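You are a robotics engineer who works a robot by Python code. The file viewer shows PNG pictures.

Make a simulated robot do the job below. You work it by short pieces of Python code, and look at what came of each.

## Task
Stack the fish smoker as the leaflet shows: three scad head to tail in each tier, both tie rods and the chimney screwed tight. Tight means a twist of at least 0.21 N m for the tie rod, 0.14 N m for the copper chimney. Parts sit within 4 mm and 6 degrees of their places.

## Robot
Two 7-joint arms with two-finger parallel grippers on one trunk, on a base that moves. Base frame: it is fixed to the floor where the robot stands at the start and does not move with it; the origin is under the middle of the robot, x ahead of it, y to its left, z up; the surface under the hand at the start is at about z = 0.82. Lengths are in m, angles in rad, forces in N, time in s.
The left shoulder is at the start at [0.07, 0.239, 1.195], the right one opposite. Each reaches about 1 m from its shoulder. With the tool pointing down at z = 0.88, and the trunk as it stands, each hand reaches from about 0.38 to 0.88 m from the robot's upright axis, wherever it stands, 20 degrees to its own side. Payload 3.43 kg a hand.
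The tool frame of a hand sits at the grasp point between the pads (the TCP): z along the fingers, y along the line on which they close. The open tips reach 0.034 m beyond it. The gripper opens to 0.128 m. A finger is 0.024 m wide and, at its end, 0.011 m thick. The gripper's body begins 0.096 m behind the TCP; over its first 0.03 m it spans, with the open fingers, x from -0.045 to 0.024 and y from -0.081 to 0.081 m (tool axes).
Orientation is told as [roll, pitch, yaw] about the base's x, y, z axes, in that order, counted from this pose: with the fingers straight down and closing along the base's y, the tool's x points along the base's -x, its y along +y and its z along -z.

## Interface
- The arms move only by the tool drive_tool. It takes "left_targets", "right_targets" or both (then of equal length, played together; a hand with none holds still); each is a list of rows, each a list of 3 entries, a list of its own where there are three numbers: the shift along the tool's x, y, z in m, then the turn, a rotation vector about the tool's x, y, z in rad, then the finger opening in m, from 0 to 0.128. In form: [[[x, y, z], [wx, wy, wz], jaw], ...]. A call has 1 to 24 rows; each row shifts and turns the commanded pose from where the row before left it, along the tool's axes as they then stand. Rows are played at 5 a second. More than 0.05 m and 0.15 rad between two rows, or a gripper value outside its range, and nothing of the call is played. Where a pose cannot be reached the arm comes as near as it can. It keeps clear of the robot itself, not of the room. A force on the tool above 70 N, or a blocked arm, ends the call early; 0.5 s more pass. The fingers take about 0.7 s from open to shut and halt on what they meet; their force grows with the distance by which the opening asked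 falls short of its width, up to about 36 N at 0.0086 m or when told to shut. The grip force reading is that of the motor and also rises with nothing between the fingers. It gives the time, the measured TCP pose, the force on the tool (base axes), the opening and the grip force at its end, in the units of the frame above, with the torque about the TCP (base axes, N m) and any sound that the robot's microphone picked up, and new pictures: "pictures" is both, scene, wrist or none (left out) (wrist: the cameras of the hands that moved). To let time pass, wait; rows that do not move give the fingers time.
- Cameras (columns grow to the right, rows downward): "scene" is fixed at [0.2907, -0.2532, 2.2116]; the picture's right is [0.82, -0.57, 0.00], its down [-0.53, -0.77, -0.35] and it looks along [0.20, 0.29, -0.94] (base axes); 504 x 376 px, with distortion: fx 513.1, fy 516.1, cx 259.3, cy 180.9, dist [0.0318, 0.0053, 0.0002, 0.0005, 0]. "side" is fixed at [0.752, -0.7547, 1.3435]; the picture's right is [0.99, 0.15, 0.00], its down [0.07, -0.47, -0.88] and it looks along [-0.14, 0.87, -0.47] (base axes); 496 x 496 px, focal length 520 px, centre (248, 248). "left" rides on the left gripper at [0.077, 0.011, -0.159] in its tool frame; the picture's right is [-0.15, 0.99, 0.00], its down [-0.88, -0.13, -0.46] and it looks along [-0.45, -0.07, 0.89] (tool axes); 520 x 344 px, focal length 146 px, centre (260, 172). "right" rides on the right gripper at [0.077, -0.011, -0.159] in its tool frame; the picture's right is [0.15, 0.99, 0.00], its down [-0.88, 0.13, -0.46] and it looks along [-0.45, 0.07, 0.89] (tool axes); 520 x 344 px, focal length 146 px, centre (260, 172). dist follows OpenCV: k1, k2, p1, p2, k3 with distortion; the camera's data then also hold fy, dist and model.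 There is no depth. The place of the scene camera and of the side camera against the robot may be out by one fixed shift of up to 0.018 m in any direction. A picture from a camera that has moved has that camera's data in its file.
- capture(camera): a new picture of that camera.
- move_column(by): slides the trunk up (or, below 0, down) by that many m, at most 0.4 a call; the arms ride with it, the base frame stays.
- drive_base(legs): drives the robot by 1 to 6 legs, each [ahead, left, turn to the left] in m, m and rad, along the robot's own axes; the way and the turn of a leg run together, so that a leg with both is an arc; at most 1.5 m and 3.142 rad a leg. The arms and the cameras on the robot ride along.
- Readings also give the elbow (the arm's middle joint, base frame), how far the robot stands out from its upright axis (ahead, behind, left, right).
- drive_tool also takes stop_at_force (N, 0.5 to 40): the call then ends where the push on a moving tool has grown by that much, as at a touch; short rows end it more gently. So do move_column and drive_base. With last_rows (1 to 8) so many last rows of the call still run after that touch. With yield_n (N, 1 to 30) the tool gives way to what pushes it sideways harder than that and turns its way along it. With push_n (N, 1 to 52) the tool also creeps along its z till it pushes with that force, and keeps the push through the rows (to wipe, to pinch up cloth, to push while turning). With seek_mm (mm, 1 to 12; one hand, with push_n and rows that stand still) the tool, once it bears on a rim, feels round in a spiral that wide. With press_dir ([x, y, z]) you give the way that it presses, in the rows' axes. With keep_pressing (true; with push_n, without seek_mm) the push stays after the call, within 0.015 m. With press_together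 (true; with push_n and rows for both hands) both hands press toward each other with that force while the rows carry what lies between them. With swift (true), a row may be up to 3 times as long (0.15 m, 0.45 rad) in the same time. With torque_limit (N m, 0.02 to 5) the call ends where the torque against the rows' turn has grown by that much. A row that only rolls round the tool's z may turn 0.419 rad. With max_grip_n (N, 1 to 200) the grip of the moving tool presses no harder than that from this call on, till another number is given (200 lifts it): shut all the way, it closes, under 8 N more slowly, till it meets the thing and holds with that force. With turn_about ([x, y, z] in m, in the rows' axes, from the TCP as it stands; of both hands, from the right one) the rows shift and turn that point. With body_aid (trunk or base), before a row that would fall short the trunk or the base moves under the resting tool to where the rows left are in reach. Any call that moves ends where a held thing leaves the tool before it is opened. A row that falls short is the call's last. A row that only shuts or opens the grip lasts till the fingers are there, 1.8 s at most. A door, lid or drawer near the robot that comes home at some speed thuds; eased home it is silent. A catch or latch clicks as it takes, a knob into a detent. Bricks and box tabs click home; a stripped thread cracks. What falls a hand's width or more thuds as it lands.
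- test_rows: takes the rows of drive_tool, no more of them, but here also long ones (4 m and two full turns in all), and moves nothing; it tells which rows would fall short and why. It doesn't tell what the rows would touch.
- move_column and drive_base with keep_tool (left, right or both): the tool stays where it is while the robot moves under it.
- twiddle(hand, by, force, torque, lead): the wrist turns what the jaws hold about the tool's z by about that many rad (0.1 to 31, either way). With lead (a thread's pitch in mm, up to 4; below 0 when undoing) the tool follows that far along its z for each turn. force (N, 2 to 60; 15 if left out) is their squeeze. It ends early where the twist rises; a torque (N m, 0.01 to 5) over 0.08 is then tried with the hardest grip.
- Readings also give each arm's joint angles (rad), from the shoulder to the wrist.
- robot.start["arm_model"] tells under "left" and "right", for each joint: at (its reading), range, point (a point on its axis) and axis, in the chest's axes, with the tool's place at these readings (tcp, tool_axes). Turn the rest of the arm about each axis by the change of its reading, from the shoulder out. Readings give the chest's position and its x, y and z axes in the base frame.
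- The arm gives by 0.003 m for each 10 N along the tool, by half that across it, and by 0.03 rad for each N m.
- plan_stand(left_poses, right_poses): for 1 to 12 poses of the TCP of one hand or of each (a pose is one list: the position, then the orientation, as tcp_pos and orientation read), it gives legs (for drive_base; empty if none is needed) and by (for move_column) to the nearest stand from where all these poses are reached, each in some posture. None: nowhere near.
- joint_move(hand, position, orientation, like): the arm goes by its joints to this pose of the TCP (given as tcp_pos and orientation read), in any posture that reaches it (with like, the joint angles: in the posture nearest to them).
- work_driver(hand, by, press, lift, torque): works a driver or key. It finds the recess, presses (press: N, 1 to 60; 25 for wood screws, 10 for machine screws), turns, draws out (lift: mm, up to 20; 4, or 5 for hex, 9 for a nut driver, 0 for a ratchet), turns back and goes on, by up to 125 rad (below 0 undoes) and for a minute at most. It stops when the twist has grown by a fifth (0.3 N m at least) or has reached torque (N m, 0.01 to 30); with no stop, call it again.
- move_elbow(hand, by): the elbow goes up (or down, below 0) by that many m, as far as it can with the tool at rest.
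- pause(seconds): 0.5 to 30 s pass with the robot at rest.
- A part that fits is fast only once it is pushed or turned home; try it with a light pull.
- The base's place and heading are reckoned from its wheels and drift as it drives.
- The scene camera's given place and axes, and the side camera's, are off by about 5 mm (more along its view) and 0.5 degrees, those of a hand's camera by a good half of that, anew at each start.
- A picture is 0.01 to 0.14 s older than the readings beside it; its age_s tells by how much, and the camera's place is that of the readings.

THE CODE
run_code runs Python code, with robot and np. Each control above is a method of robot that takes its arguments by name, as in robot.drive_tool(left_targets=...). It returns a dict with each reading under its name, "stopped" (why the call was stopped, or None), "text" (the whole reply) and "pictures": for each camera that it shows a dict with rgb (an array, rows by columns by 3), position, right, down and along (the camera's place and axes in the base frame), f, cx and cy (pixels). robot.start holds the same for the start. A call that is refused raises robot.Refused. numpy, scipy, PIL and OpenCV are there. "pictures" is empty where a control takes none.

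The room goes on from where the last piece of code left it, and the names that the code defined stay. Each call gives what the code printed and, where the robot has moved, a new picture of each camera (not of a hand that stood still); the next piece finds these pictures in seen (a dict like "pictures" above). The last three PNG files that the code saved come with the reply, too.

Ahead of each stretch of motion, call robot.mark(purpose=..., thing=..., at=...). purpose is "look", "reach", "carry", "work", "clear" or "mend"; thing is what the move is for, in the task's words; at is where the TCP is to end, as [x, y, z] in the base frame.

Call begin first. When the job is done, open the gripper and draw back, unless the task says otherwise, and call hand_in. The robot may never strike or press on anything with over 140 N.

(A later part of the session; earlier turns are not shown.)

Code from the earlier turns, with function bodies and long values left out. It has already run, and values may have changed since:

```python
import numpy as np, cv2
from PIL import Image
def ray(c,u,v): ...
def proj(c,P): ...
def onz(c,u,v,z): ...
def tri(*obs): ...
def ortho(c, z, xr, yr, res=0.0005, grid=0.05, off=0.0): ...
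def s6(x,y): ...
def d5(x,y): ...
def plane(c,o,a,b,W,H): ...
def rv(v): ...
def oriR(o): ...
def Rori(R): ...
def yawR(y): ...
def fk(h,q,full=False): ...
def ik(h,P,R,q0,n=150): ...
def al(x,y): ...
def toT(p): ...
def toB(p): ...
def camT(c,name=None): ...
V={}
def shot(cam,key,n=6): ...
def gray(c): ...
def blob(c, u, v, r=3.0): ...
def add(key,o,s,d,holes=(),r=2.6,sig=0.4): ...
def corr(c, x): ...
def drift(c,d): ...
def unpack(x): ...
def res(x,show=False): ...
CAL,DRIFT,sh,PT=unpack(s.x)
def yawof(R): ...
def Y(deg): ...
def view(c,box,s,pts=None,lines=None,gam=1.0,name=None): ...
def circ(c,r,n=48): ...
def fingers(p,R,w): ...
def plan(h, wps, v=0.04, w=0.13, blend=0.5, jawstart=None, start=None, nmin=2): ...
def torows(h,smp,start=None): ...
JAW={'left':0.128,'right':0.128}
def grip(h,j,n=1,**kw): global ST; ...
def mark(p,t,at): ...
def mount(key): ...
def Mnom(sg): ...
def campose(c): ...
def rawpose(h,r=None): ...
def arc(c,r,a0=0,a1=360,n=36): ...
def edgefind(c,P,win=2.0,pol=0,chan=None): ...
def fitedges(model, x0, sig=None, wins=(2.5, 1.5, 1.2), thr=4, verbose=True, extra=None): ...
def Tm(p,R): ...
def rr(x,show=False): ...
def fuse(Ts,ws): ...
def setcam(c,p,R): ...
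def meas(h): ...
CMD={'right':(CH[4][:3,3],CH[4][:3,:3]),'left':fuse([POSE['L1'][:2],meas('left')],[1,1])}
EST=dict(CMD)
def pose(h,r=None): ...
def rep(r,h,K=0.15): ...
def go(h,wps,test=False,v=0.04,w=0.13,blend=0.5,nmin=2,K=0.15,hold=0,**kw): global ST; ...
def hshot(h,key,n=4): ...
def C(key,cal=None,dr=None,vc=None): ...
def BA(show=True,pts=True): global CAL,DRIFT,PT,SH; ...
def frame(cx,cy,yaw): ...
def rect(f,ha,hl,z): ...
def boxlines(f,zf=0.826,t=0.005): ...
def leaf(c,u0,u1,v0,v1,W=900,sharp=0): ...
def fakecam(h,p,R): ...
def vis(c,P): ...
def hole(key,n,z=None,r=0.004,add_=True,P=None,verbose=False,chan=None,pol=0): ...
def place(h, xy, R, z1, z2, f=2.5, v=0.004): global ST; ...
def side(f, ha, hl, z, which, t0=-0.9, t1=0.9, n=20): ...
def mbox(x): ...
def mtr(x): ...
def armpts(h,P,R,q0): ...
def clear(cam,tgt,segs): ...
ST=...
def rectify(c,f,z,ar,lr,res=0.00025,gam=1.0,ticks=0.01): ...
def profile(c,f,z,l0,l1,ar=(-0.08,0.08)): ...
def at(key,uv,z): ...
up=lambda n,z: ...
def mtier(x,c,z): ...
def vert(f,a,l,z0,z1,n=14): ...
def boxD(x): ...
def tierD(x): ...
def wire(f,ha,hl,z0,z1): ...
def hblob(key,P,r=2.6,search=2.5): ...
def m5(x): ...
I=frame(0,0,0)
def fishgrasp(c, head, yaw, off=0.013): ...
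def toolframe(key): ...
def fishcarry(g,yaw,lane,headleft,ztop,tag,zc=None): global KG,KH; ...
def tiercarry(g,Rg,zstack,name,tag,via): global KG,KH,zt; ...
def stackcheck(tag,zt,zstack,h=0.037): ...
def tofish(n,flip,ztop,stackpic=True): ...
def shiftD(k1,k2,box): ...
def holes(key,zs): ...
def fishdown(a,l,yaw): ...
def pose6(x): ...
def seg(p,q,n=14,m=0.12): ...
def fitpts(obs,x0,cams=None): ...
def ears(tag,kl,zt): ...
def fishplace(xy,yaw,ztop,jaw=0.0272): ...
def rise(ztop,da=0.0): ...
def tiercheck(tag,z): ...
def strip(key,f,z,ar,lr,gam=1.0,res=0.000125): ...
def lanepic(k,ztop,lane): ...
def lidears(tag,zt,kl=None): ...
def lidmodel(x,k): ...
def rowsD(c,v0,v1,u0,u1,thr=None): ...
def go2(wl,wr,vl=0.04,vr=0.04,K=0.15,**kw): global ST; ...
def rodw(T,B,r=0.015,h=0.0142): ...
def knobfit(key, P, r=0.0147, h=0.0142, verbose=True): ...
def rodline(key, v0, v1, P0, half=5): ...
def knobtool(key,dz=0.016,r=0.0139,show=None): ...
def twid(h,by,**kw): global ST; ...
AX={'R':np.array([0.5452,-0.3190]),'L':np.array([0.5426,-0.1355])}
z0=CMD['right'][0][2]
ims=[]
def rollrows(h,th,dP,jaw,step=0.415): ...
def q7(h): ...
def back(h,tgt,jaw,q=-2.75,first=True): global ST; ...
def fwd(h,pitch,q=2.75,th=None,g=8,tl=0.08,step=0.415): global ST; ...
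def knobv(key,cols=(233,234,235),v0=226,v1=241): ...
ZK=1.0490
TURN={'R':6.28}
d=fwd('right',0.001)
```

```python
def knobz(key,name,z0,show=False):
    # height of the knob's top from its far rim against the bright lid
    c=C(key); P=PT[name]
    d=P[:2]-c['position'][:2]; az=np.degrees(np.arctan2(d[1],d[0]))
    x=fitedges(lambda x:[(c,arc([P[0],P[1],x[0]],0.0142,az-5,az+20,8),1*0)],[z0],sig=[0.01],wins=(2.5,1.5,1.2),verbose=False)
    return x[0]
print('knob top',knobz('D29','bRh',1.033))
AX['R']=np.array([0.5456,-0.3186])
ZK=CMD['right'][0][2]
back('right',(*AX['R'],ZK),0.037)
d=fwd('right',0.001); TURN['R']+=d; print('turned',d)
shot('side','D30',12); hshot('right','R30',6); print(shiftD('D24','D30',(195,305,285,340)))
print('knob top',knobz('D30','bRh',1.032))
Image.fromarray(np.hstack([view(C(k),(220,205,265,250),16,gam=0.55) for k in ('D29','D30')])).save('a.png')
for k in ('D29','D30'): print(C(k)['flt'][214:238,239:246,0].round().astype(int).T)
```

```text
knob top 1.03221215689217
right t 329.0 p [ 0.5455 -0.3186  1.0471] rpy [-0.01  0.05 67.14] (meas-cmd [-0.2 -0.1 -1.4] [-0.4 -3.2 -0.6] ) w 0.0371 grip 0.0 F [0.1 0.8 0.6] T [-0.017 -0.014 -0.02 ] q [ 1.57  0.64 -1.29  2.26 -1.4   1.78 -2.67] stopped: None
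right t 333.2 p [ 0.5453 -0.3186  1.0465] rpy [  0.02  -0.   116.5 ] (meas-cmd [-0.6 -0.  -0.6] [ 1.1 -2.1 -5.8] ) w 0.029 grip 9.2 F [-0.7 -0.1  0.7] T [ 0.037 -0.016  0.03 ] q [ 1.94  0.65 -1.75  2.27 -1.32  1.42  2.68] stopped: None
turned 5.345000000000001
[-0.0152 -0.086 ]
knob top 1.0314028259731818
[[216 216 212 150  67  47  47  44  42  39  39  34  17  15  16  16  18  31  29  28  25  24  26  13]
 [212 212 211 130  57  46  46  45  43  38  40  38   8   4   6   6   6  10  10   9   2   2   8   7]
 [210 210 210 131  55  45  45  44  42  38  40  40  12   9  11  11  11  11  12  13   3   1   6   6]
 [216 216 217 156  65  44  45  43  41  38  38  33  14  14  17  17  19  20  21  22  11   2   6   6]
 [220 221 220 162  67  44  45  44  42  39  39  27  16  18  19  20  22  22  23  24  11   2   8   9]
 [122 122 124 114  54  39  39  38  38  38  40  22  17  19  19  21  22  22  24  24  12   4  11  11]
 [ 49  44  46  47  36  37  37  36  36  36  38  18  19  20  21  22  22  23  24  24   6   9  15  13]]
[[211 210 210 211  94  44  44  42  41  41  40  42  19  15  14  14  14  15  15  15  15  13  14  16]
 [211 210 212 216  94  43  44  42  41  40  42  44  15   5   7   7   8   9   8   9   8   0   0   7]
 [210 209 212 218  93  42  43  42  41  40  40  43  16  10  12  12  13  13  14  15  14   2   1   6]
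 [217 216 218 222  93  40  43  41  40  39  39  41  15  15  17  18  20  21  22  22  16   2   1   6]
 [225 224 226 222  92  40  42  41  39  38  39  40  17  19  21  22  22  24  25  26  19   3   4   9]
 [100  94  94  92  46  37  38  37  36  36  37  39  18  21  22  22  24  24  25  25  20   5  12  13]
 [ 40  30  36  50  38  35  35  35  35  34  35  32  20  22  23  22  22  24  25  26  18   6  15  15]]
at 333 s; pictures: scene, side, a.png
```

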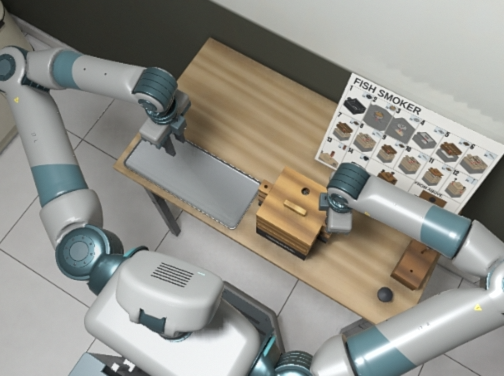

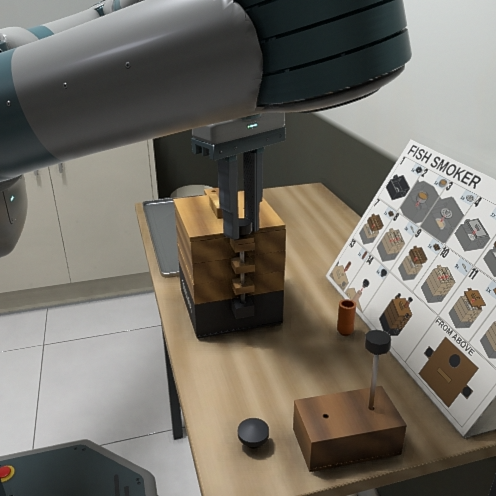

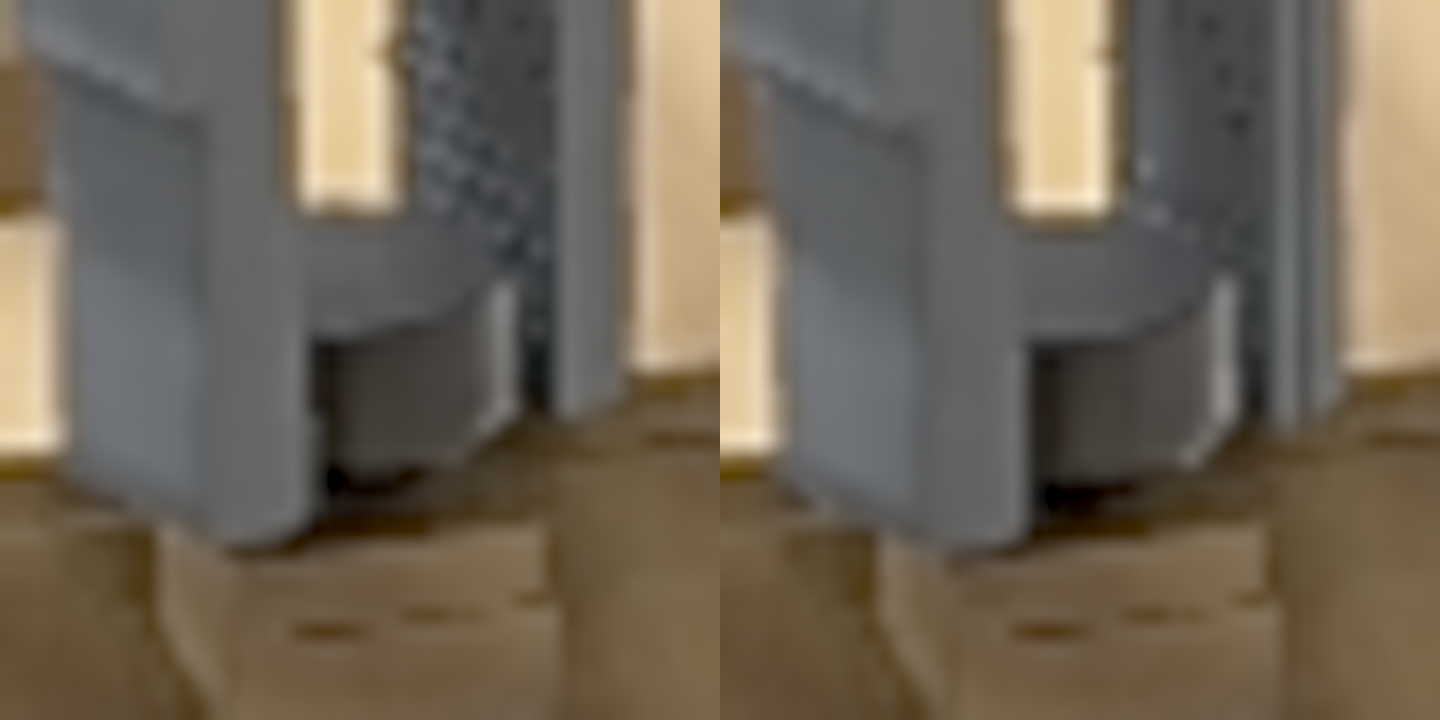

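```python
def rundown(sd,name,zk,n,zstop,ref='D24',dz=0.0172):
    for i in range(n):
        back('right',(*AX[sd],zk+dz),0.037,q=-2.8)
        if ST['stopped']: print('back stopped'); return zk
        d=fwd('right',0.001,q=2.85); TURN[sd]+=d
        F=toT(ST['right_contact_force']); shot('side','Dk',10)
        zm=knobz('Dk',name,zk-d/6283); sh=shiftD(ref,'Dk',(195,305,285,340))
        zk=zk-d/6283
        print('== turned %.2f total %.1f  knob top seen %.4f reckoned %.4f  firebox shift'%(d,TURN[sd],zm,zk),sh.round(2))
        if np.hypot(*F[:2])>1.5: AX[sd]=AX[sd]+F[:2]*0.00008
        if ST['stopped'] or np.abs(sh).max()>0.4 or zk<zstop: break
    return zk
zk=rundown('R','bRh',1.0314,4,1.0252)
view(C('Dk'),(200,170,290,330),7,gam=0.65,name='a.png');
```

```text
right t 337.0 p [ 0.5458 -0.3189  1.0482] rpy [ 0.12  0.03 70.31] (meas-cmd [ 0.4 -0.6 -0.8] [ 1.5  1.8 -2.7] ) w 0.0373 grip 0.0 F [0.8 0.5 0.9] T [-0.024  0.021  0.01 ] q [ 1.62  0.65 -1.34  2.26 -1.38  1.74 -2.74] stopped: None
right t 341.4 p [ 0.5453 -0.319   1.047 ] rpy [  0.05  -0.06 110.19] (meas-cmd [-0.7 -0.6 -1.3] [ 2.1 -0.5 -2.4] ) w 0.0291 grip 9.5 F [1.  0.8 2.1] T [ 0.012 -0.049  0.07 ] q [ 1.95  0.66 -1.76  2.27 -1.31  1.41  2.78] stopped: None
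== turned 5.52 total 22.5  knob top seen 1.0301 reckoned 1.0305  firebox shift [-0.02  0.08]
right t 345.2 p [ 0.5457 -0.3183  1.0472] rpy [ 0.09  0.01 69.81] (meas-cmd [ 0.2  0.5 -1. ] [ 1.   0.2 -5. ] ) w 0.0371 grip 0.0 F [ 0.  -0.2 -1.3] T [-0.013 -0.005 -0.01 ] q [ 1.6   0.65 -1.35  2.26 -1.4   1.74 -2.72] stopped: None
right t 348.7 p [ 0.5447 -0.3192  1.0446] rpy [ -0.    -0.17 -62.45] (meas-cmd [-0.9 -0.7 -2.2] [   -0.3    -4.4 -3020.5] ) w 0.0291 grip 9.1 F [-2.  -1.5 -0.6] T [ 0.004  0.009 -0.07 ] q [ 1.73  0.66 -1.5   2.26 -1.37  1.62 -0.44] stopped: stopped in row 8 (right hand): the torque grew by the amount asked; the commanded pose is now the measured one
   ['stopped in row 8 (right hand): the torque grew by the amount asked; the commanded pose is now the measured one']
== turned 2.28 total 24.8  knob top seen 1.0300 reckoned 1.0302  firebox shift [-0.04  0.06]
at 349 s; pictures: scene, right, side, a.png
```

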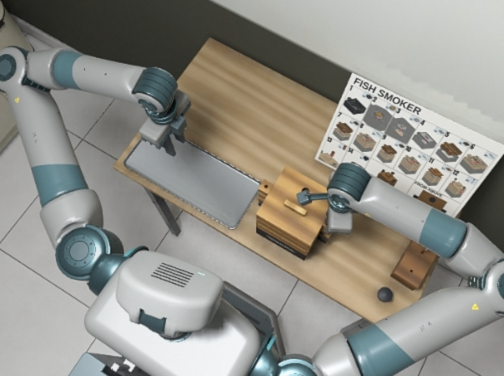

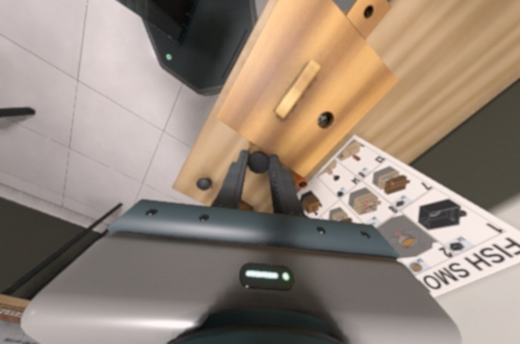

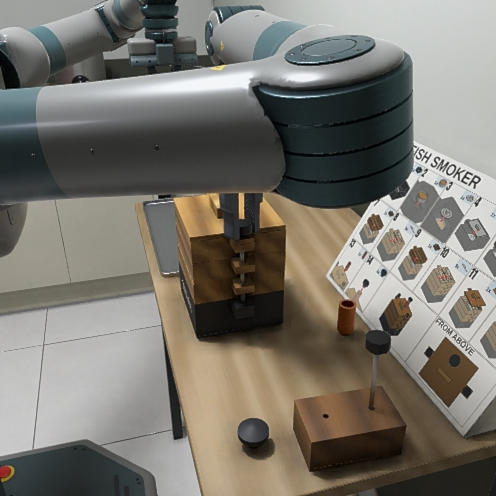

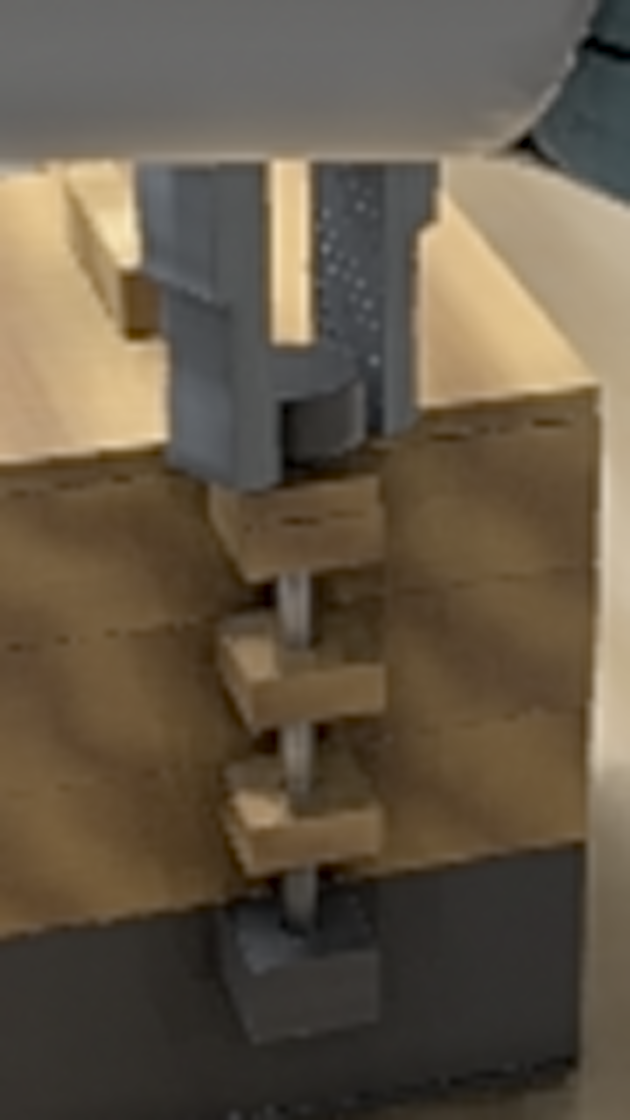

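```python
ms=[meas('right') for _ in range(3)]; CMD['right']=EST['right']=fuse(ms,[1,1,1])
q0=q7('right')
rows,c=rollrows('right',0.6,[0,0,-0.0001],0.0,0.1)
ST=robot.drive_tool(right_targets=rows,torque_limit=0.12); CMD['right']=c; rep(ST,'right',0.1); TURN['R']+=q7('right')-q0; print(q7('right')-q0)
shot('side','Dk',12); print(knobz('Dk','bRh',1.030),shiftD('D24','Dk',(195,305,285,340)))
view(C('Dk'),(220,205,265,250),20,gam=0.45,name='a.png')
view(C('D24'),(325,250,425,360),10,gam=0.9,name='b.png');
```

```text
right t 351.6 p [ 0.545  -0.3194  1.0446] rpy [  0.01  -0.18 -96.6 ] (meas-cmd [ 0.5 -0.3  0.3] [-0.9  3.1  8. ] ) w 0.0291 grip 9.6 F [-2.2 -0.7  0.3] T [ 0.008 -0.058  0.08 ] q [ 1.76  0.66 -1.54  2.26 -1.36  1.59  0.14] stopped: None
0.583
1.0299254907651432 [-0.0374  0.0344]
at 352 s; pictures: scene, right, side, a.png, b.png
```

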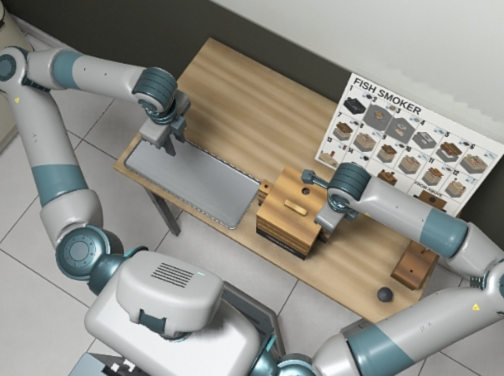

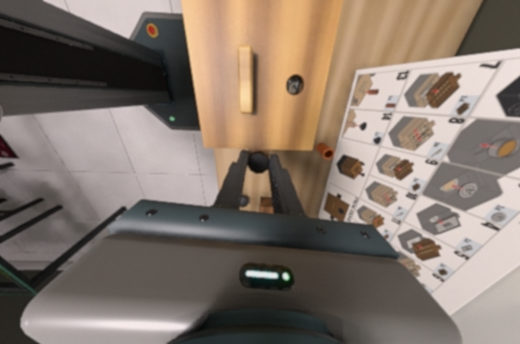

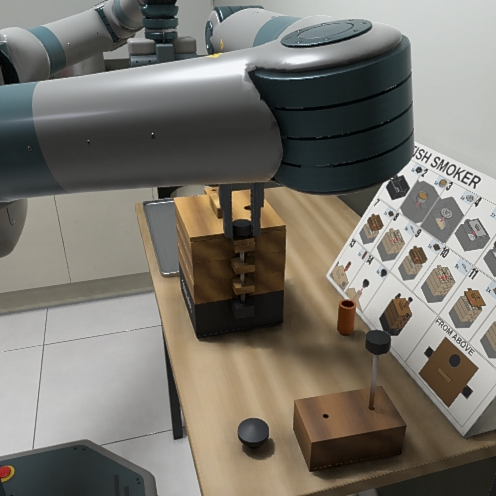

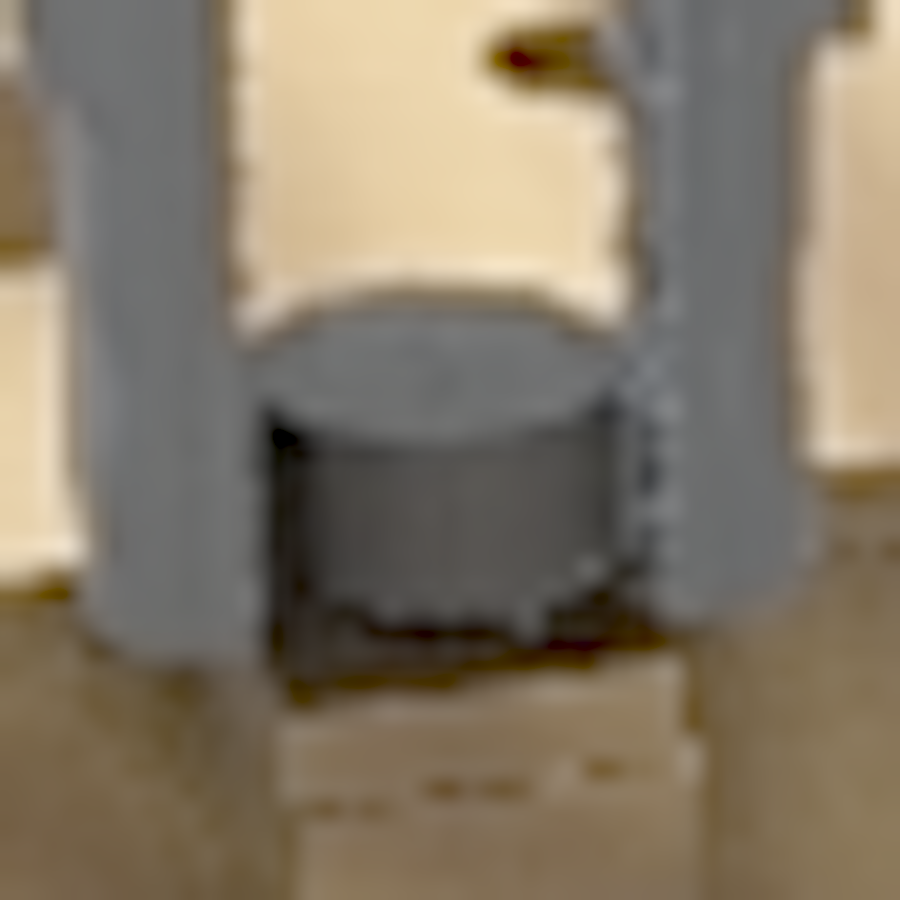

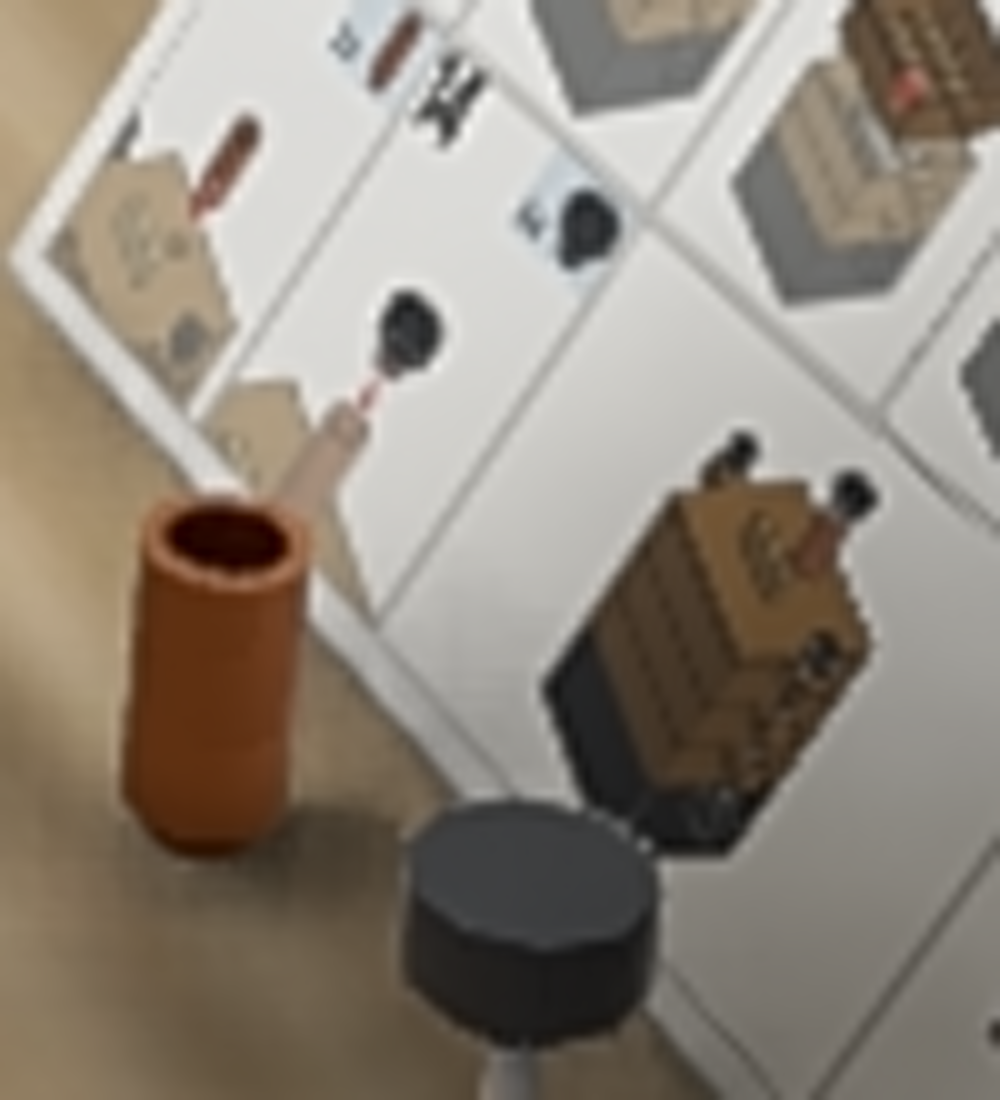

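```python
V['Dk1']=V['Dk']
q0=q7('right')
rows,c=rollrows('right',2.65,[-0.0002,-0.0001,-0.0004],0.0,0.21)
ST=robot.drive_tool(right_targets=rows,torque_limit=0.08,max_grip_n=16); CMD['right']=c; rep(ST,'right',0.1); TURN['R']+=q7('right')-q0; print(q7('right')-q0)
shot('side','Dk',12); print(knobz('Dk','bRh',1.030),shiftD('D24','Dk',(195,305,285,340)))
view(C('Dk'),(220,205,265,250),20,gam=0.45,name='a.png');
```

```text
right t 354.9 p [ 0.5446 -0.319   1.0441] rpy [  0.14  -0.1  158.18] (meas-cmd [-0.   0.3 -0. ] [  1.7   5.2 816.6] ) w 0.0286 grip 14.2 F [-1.6  0.3 -0.3] T [ 0.041 -0.007 -0.12 ] q [ 1.88  0.66 -1.68  2.26 -1.33  1.48  1.96] stopped: stopped in row 11 (right hand): the torque grew by the amount asked; the commanded pose is now the measured one
   ['stopped in row 11 (right hand): the torque grew by the amount asked; the commanded pose is now the measured one']
1.815
1.0331372792148212 [-0.0005 -0.0002]
at 355 s; pictures: scene, right, side, a.png
```

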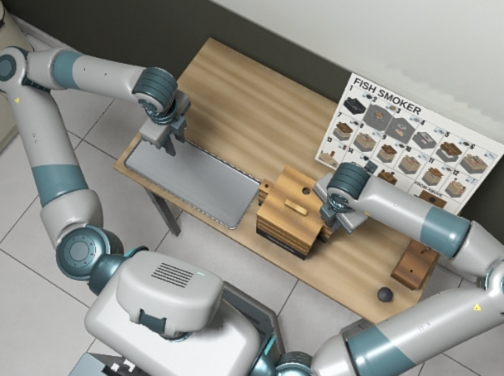

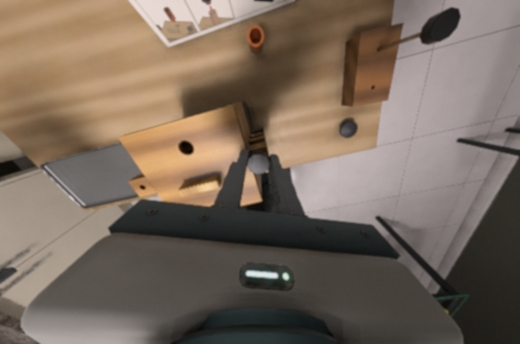

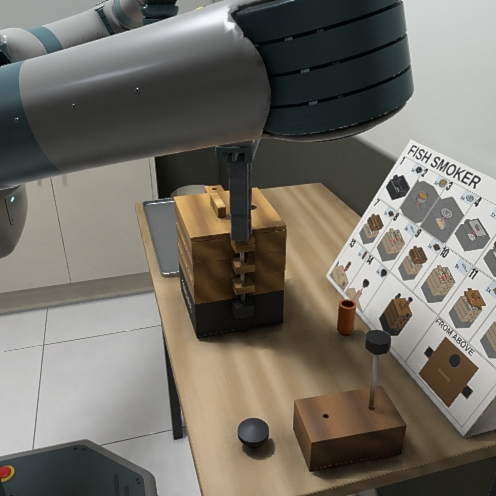

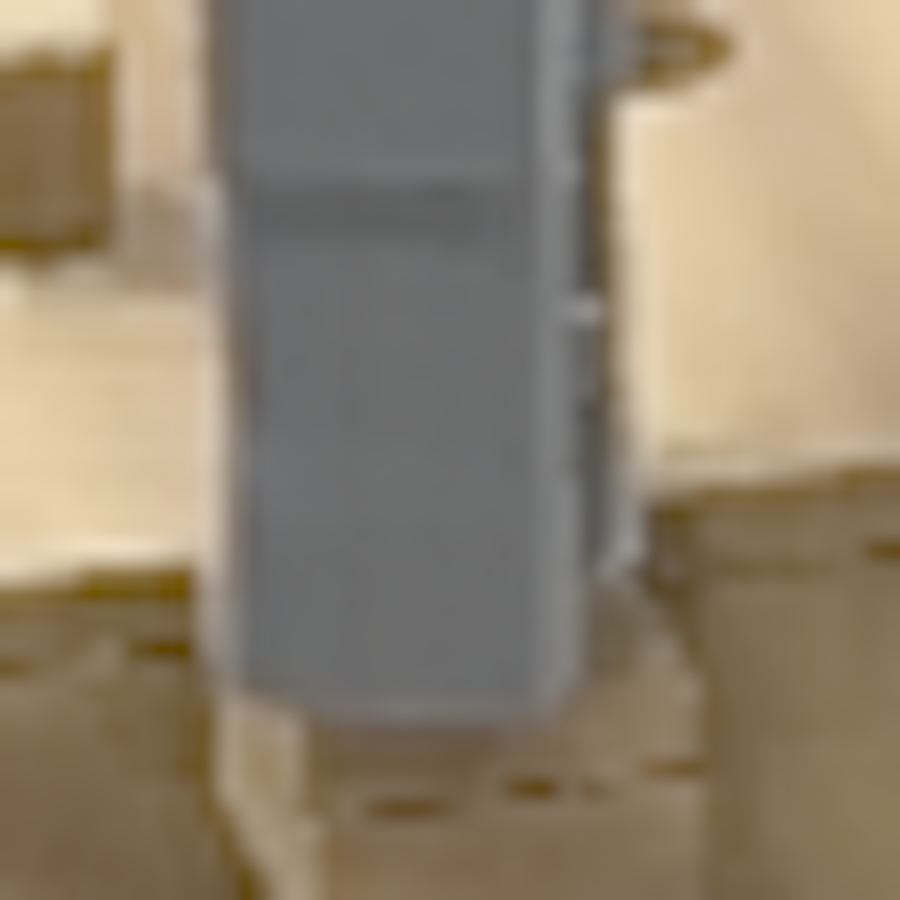

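```python
V['Dk2']=V['Dk']; shot('scene','Sk',8); hshot('right','Rk',6)
Image.fromarray(np.hstack([view(C(k),(170,178,292,345),6,gam=0.6) for k in ('D26','Dk1','Dk2')])).save('a.png')
for b in [(174,190,200,215),(203,186,222,220),(262,205,290,235),(176,240,200,300),(255,240,290,300)]:
    print(b,shiftD('D26','Dk1',b).round(2),shiftD('D26','Dk2',b).round(2))
Image.fromarray(V['Rk']['rgb']).resize((1040,688),Image.BICUBIC).save('b.png')
```

```text
(174, 190, 200, 215) [ 0.01 -1.22] [ 0.09 -0.34]
(203, 186, 222, 220) [-0.08 -0.15] [ 0.01 -2.21]
(262, 205, 290, 235) [0.14 0.47] [ 0.11 -0.04]
(176, 240, 200, 300) [ 0.   -0.01] [ 0.01 -0.05]
(255, 240, 290, 300) [0.03 0.06] [0. 0.]
at 355 s; pictures: b.png
```

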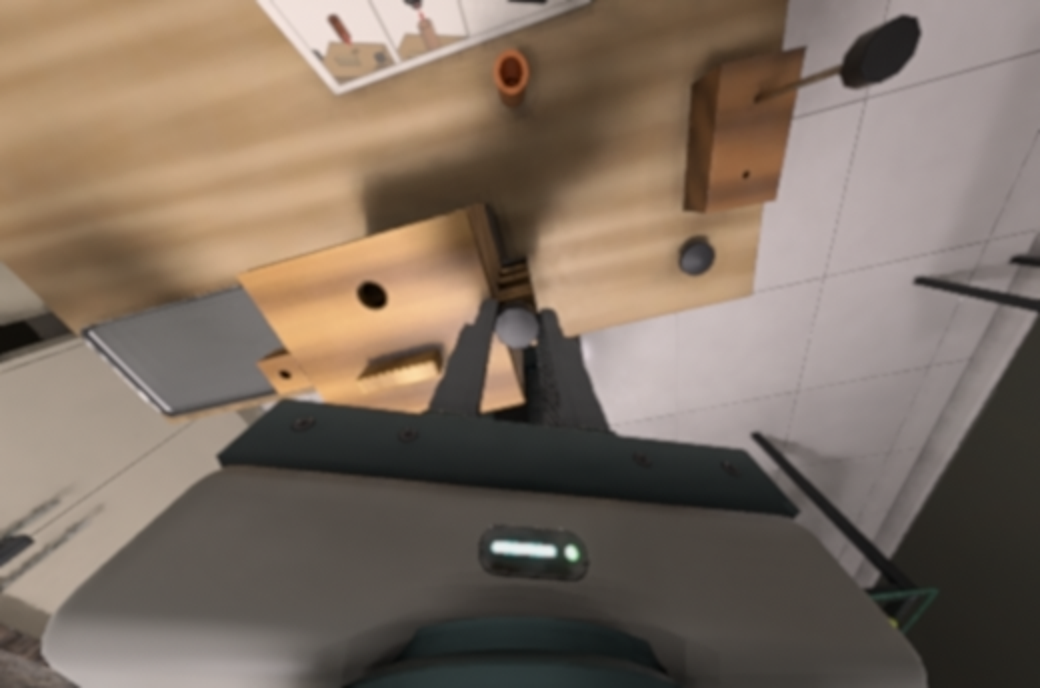

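```python
Image.fromarray(np.hstack([view(C(k),(170,178,292,345),5,gam=0.6) for k in ('D26','Dk1','Dk2')])).save('c.png')
Image.fromarray(np.vstack([view(C(k),(170,178,292,250),10,gam=0.6) for k in ('D26','Dk2')])).save('a.png')
Image.fromarray(np.hstack([view(C(k),(250,160,345,265),8,gam=0.7) for k in ('S26','Sk')])).save('b.png')
```

```text
at 355 s; pictures: c.png, a.png, b.png
```

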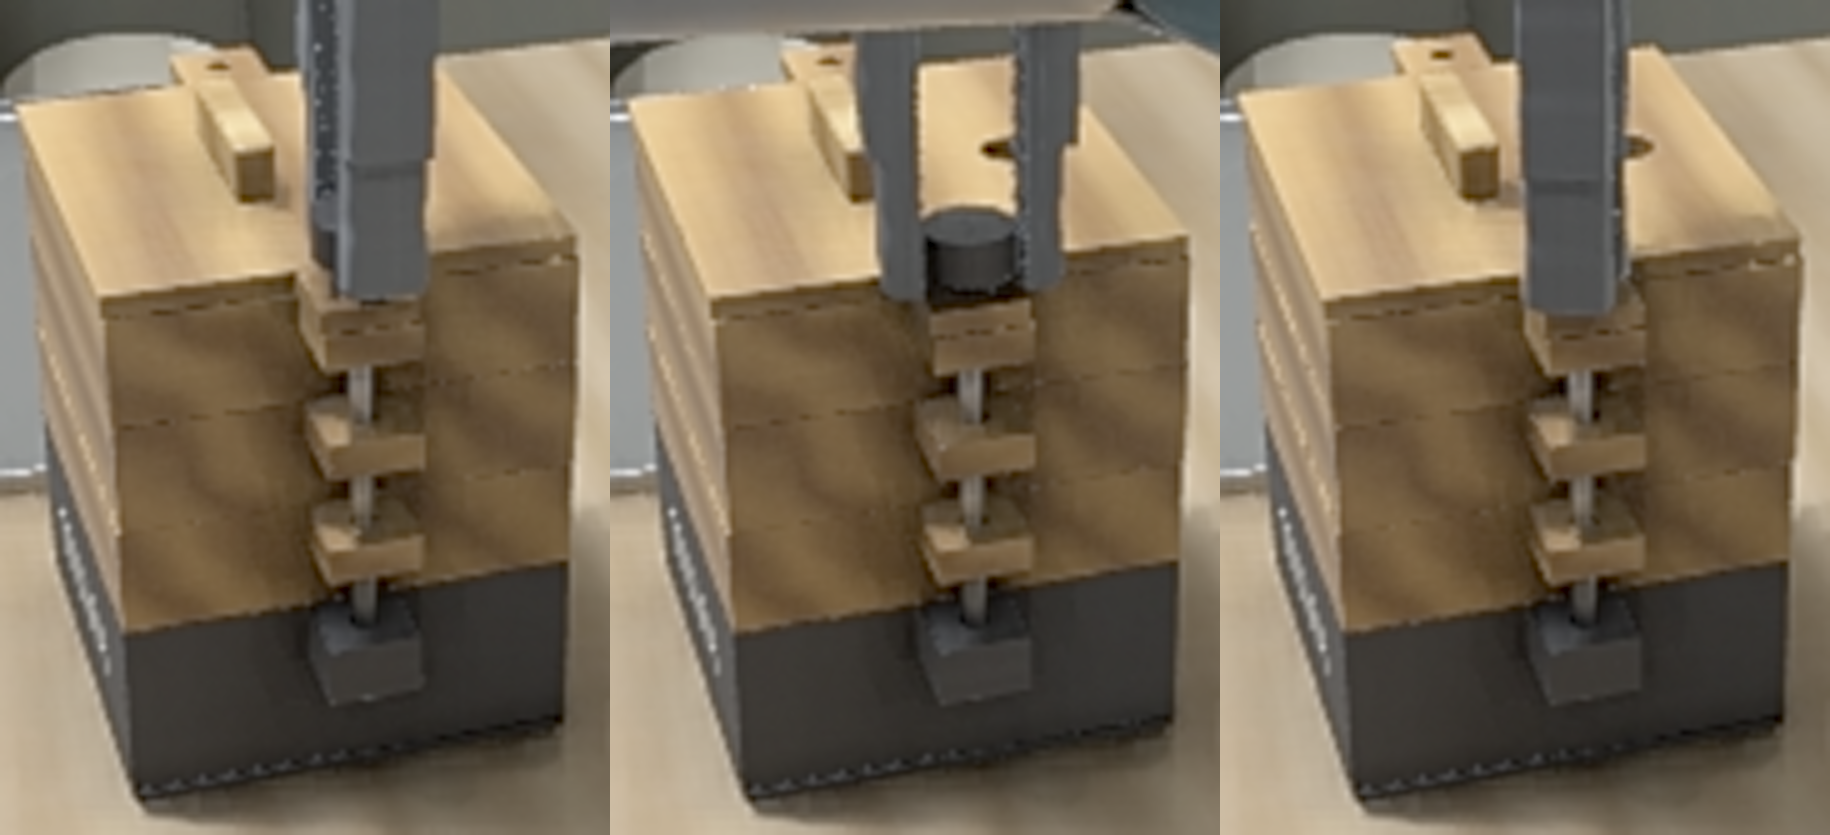

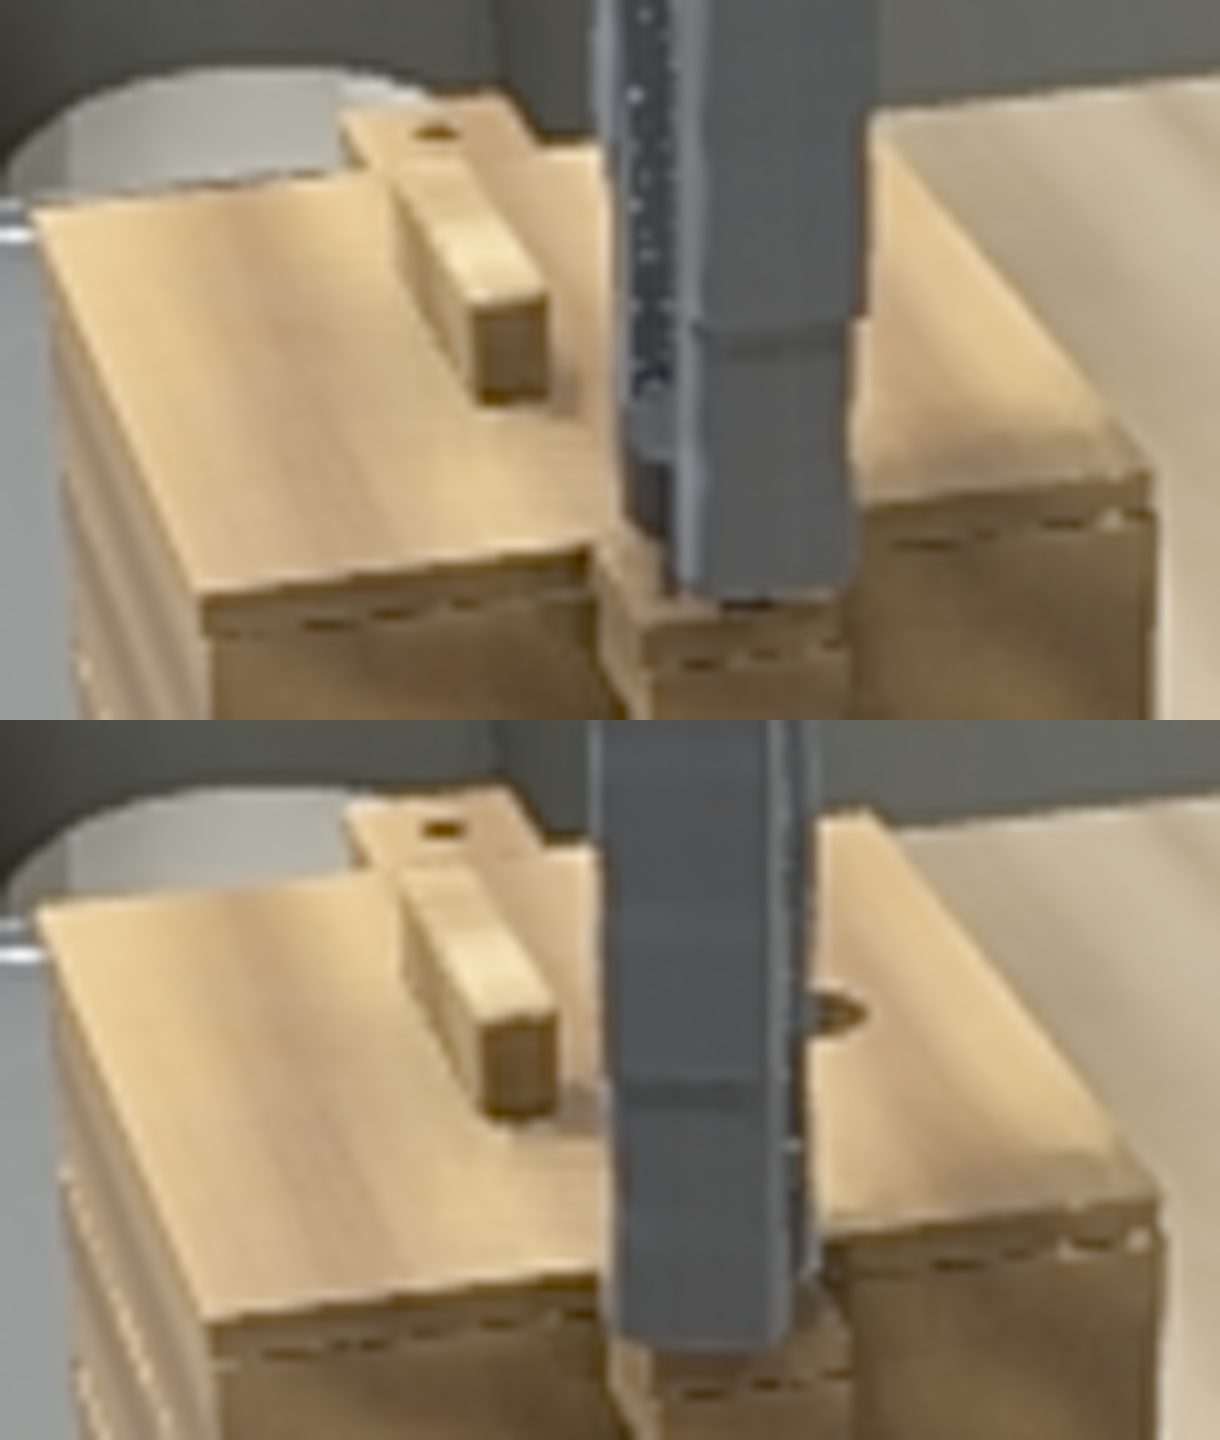

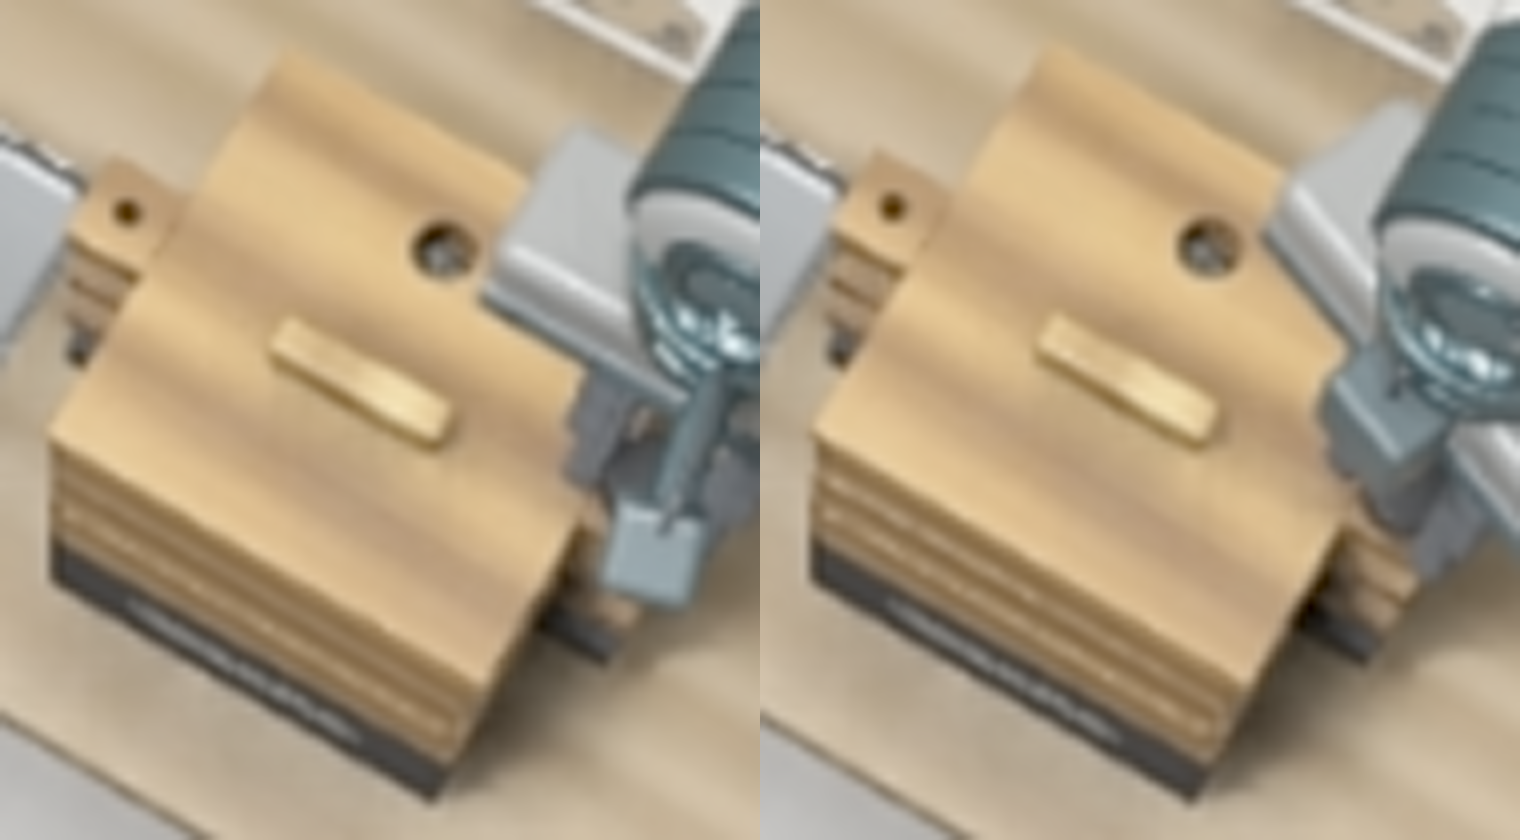

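```python
ms=[meas('right') for _ in range(3)]; CMD['right']=EST['right']=fuse(ms,[1,1,1])
mark('mend','tie rod',CMD['right'][0])
q0=q7('right')
rows,c=rollrows('right',-2.9,[0,0,0.00046],0.0,0.25)
ST=robot.drive_tool(right_targets=rows); CMD['right']=c; rep(ST,'right',0.1); TURN['R']+=q7('right')-q0; print(q7('right')-q0,TURN)
shot('side','Dk3',12); shot('scene','Sk3',10)
for b in [(174,190,200,215),(203,186,222,220),(262,205,290,235),(176,240,200,300),(255,240,290,300),(195,305,285,340)]:
    print(b,shiftD('D26','Dk3',b).round(2))
Image.fromarray(np.hstack([view(C(k),(170,178,292,345),6,gam=0.6) for k in ('D26','Dk3')])).save('a.png')
for k in ('S26','Sk','Sk3'):
    print(k,((at(k,hblob(k,up('bLh',1.0095),r=2.4),1.0095)-up('bLh',1.0095))*1000).round(2))
```

```text
right t 357.8 p [ 0.5448 -0.3192  1.0446] rpy [ -0.1   -0.02 -35.6 ] (meas-cmd [ 0.4 -0.3  0. ] [-0.  -3.9  2.4] ) w 0.0286 grip 13.6 F [1.  0.9 2.5] T [ 0.188 -0.169 -0.08 ] q [ 1.68  0.66 -1.45  2.27 -1.39  1.66 -0.9 ] stopped: None
-2.862 {'R': 24.323}
(174, 190, 200, 215) [0.2  2.41]
(203, 186, 222, 220) [0.17 0.23]
(262, 205, 290, 235) [0.02 2.15]
(176, 240, 200, 300) [ 0.   -0.14]
(255, 240, 290, 300) [0.06 0.1 ]
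(195, 305, 285, 340) [-0.   -0.02]
S26 [0.03 0.23 0.  ]
Sk [ 2.49 -0.42  0.  ]
Sk3 [0.83 0.2  0.  ]
at 358 s; pictures: scene, right, side, a.png
```

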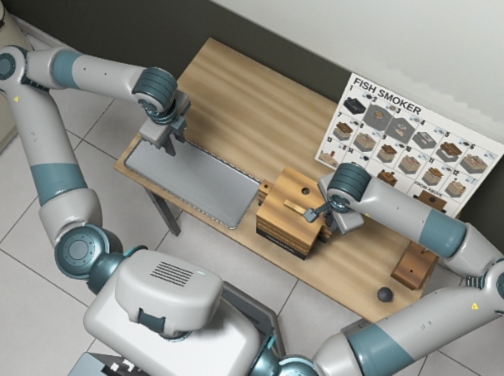

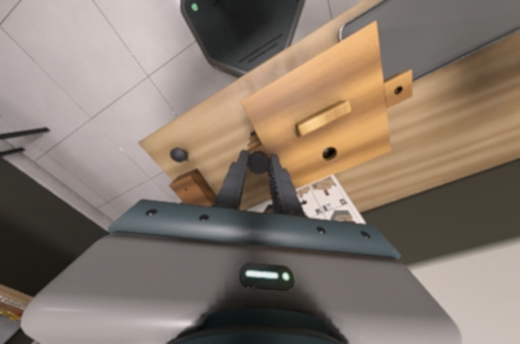

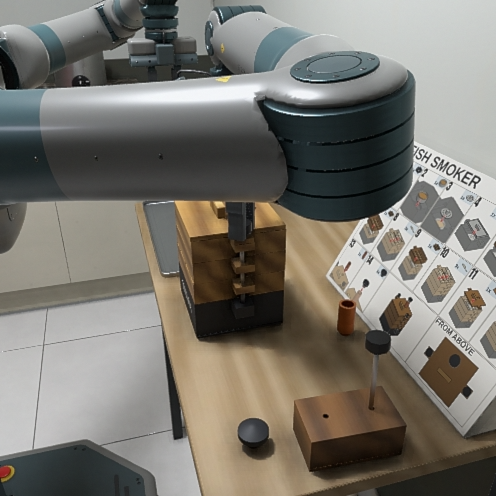

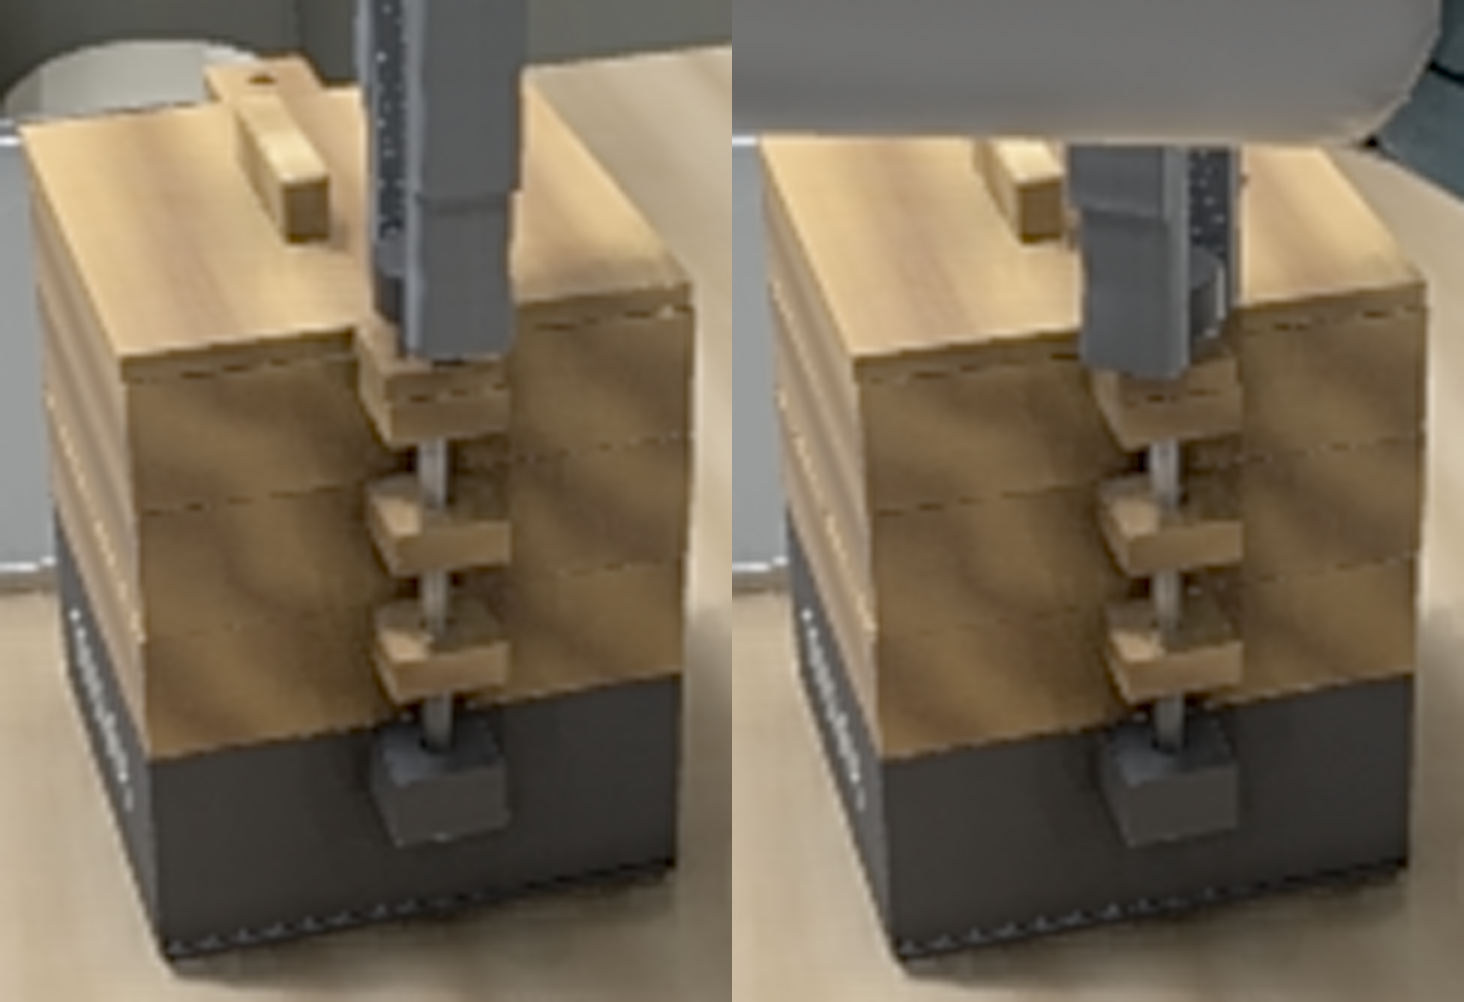

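```python
p,R=CMD['right']
mark('clear','tie rod',(p[0],p[1],1.09))
grip('right',0.042)
gF=np.array([0.6446,-0.5668,0.9968])
mark('reach','tie rod',gF)
go('right',[((p[0],p[1],1.095),R,None),((gF[0]-0.01,gF[1]+0.03,1.08),Y(0),0.048),((gF[0],gF[1],1.03),Y(0),0.048)],v=0.035)
c=hshot('right','R31',6); shot('side','D31',12); shot('scene','S31',10)
knobfit('R31',PT['rodF'])
p,R=EST['right']
view(C('D31'),(330,260,440,430),7,gam=0.65,name='a.png',lines=fingers(p+[0,0,0.0017],R,ST['right_width']))
Image.fromarray(rectify(c,I,0.975,(0.60,0.68),(-0.60,-0.53),0.00012,gam=0.8)).save('b.png')
for n in ('bLh',):
    print(((at('S31',hblob('S31',up(n,1.0095),r=2.4),1.0095)-up(n,1.0095))*1000).round(2))
view(C('S31'),(250,160,345,265),9,gam=0.7,name='c.png');
```

```text
right t 358.5 p [ 0.5443 -0.319   1.0443] rpy [ -0.09  -0.03 -35.56] (meas-cmd [-0.7  0.2 -0.4] [-0.  -3.5  3.4] ) w 0.0417 grip 0.0 F [-0.6 -0.5 -0.2] T [-0.005  0.013  0.03 ] q [ 1.68  0.66 -1.46  2.27 -1.39  1.66 -0.9 ] stopped: None
right t 362.1 p [ 0.6457 -0.5662  1.0303] rpy [0.01 0.04 0.17] (meas-cmd [2.2 1.2 0.6] [0.2 1.5 6. ] ) w 0.0469 grip 0.1 F [-0.4  0.5 -1.1] T [-0.014  0.017  0.   ] q [ 1.6   1.1  -1.39  1.91 -1.49  1.76 -2.33] stopped: None
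fit [ 0.643  -0.5626  0.0137] sd [0.0001 0.0001 0.0001]
[0.82 0.19 0.  ]
at 362 s; pictures: scene, right, side, a.png, b.png, c.png
```

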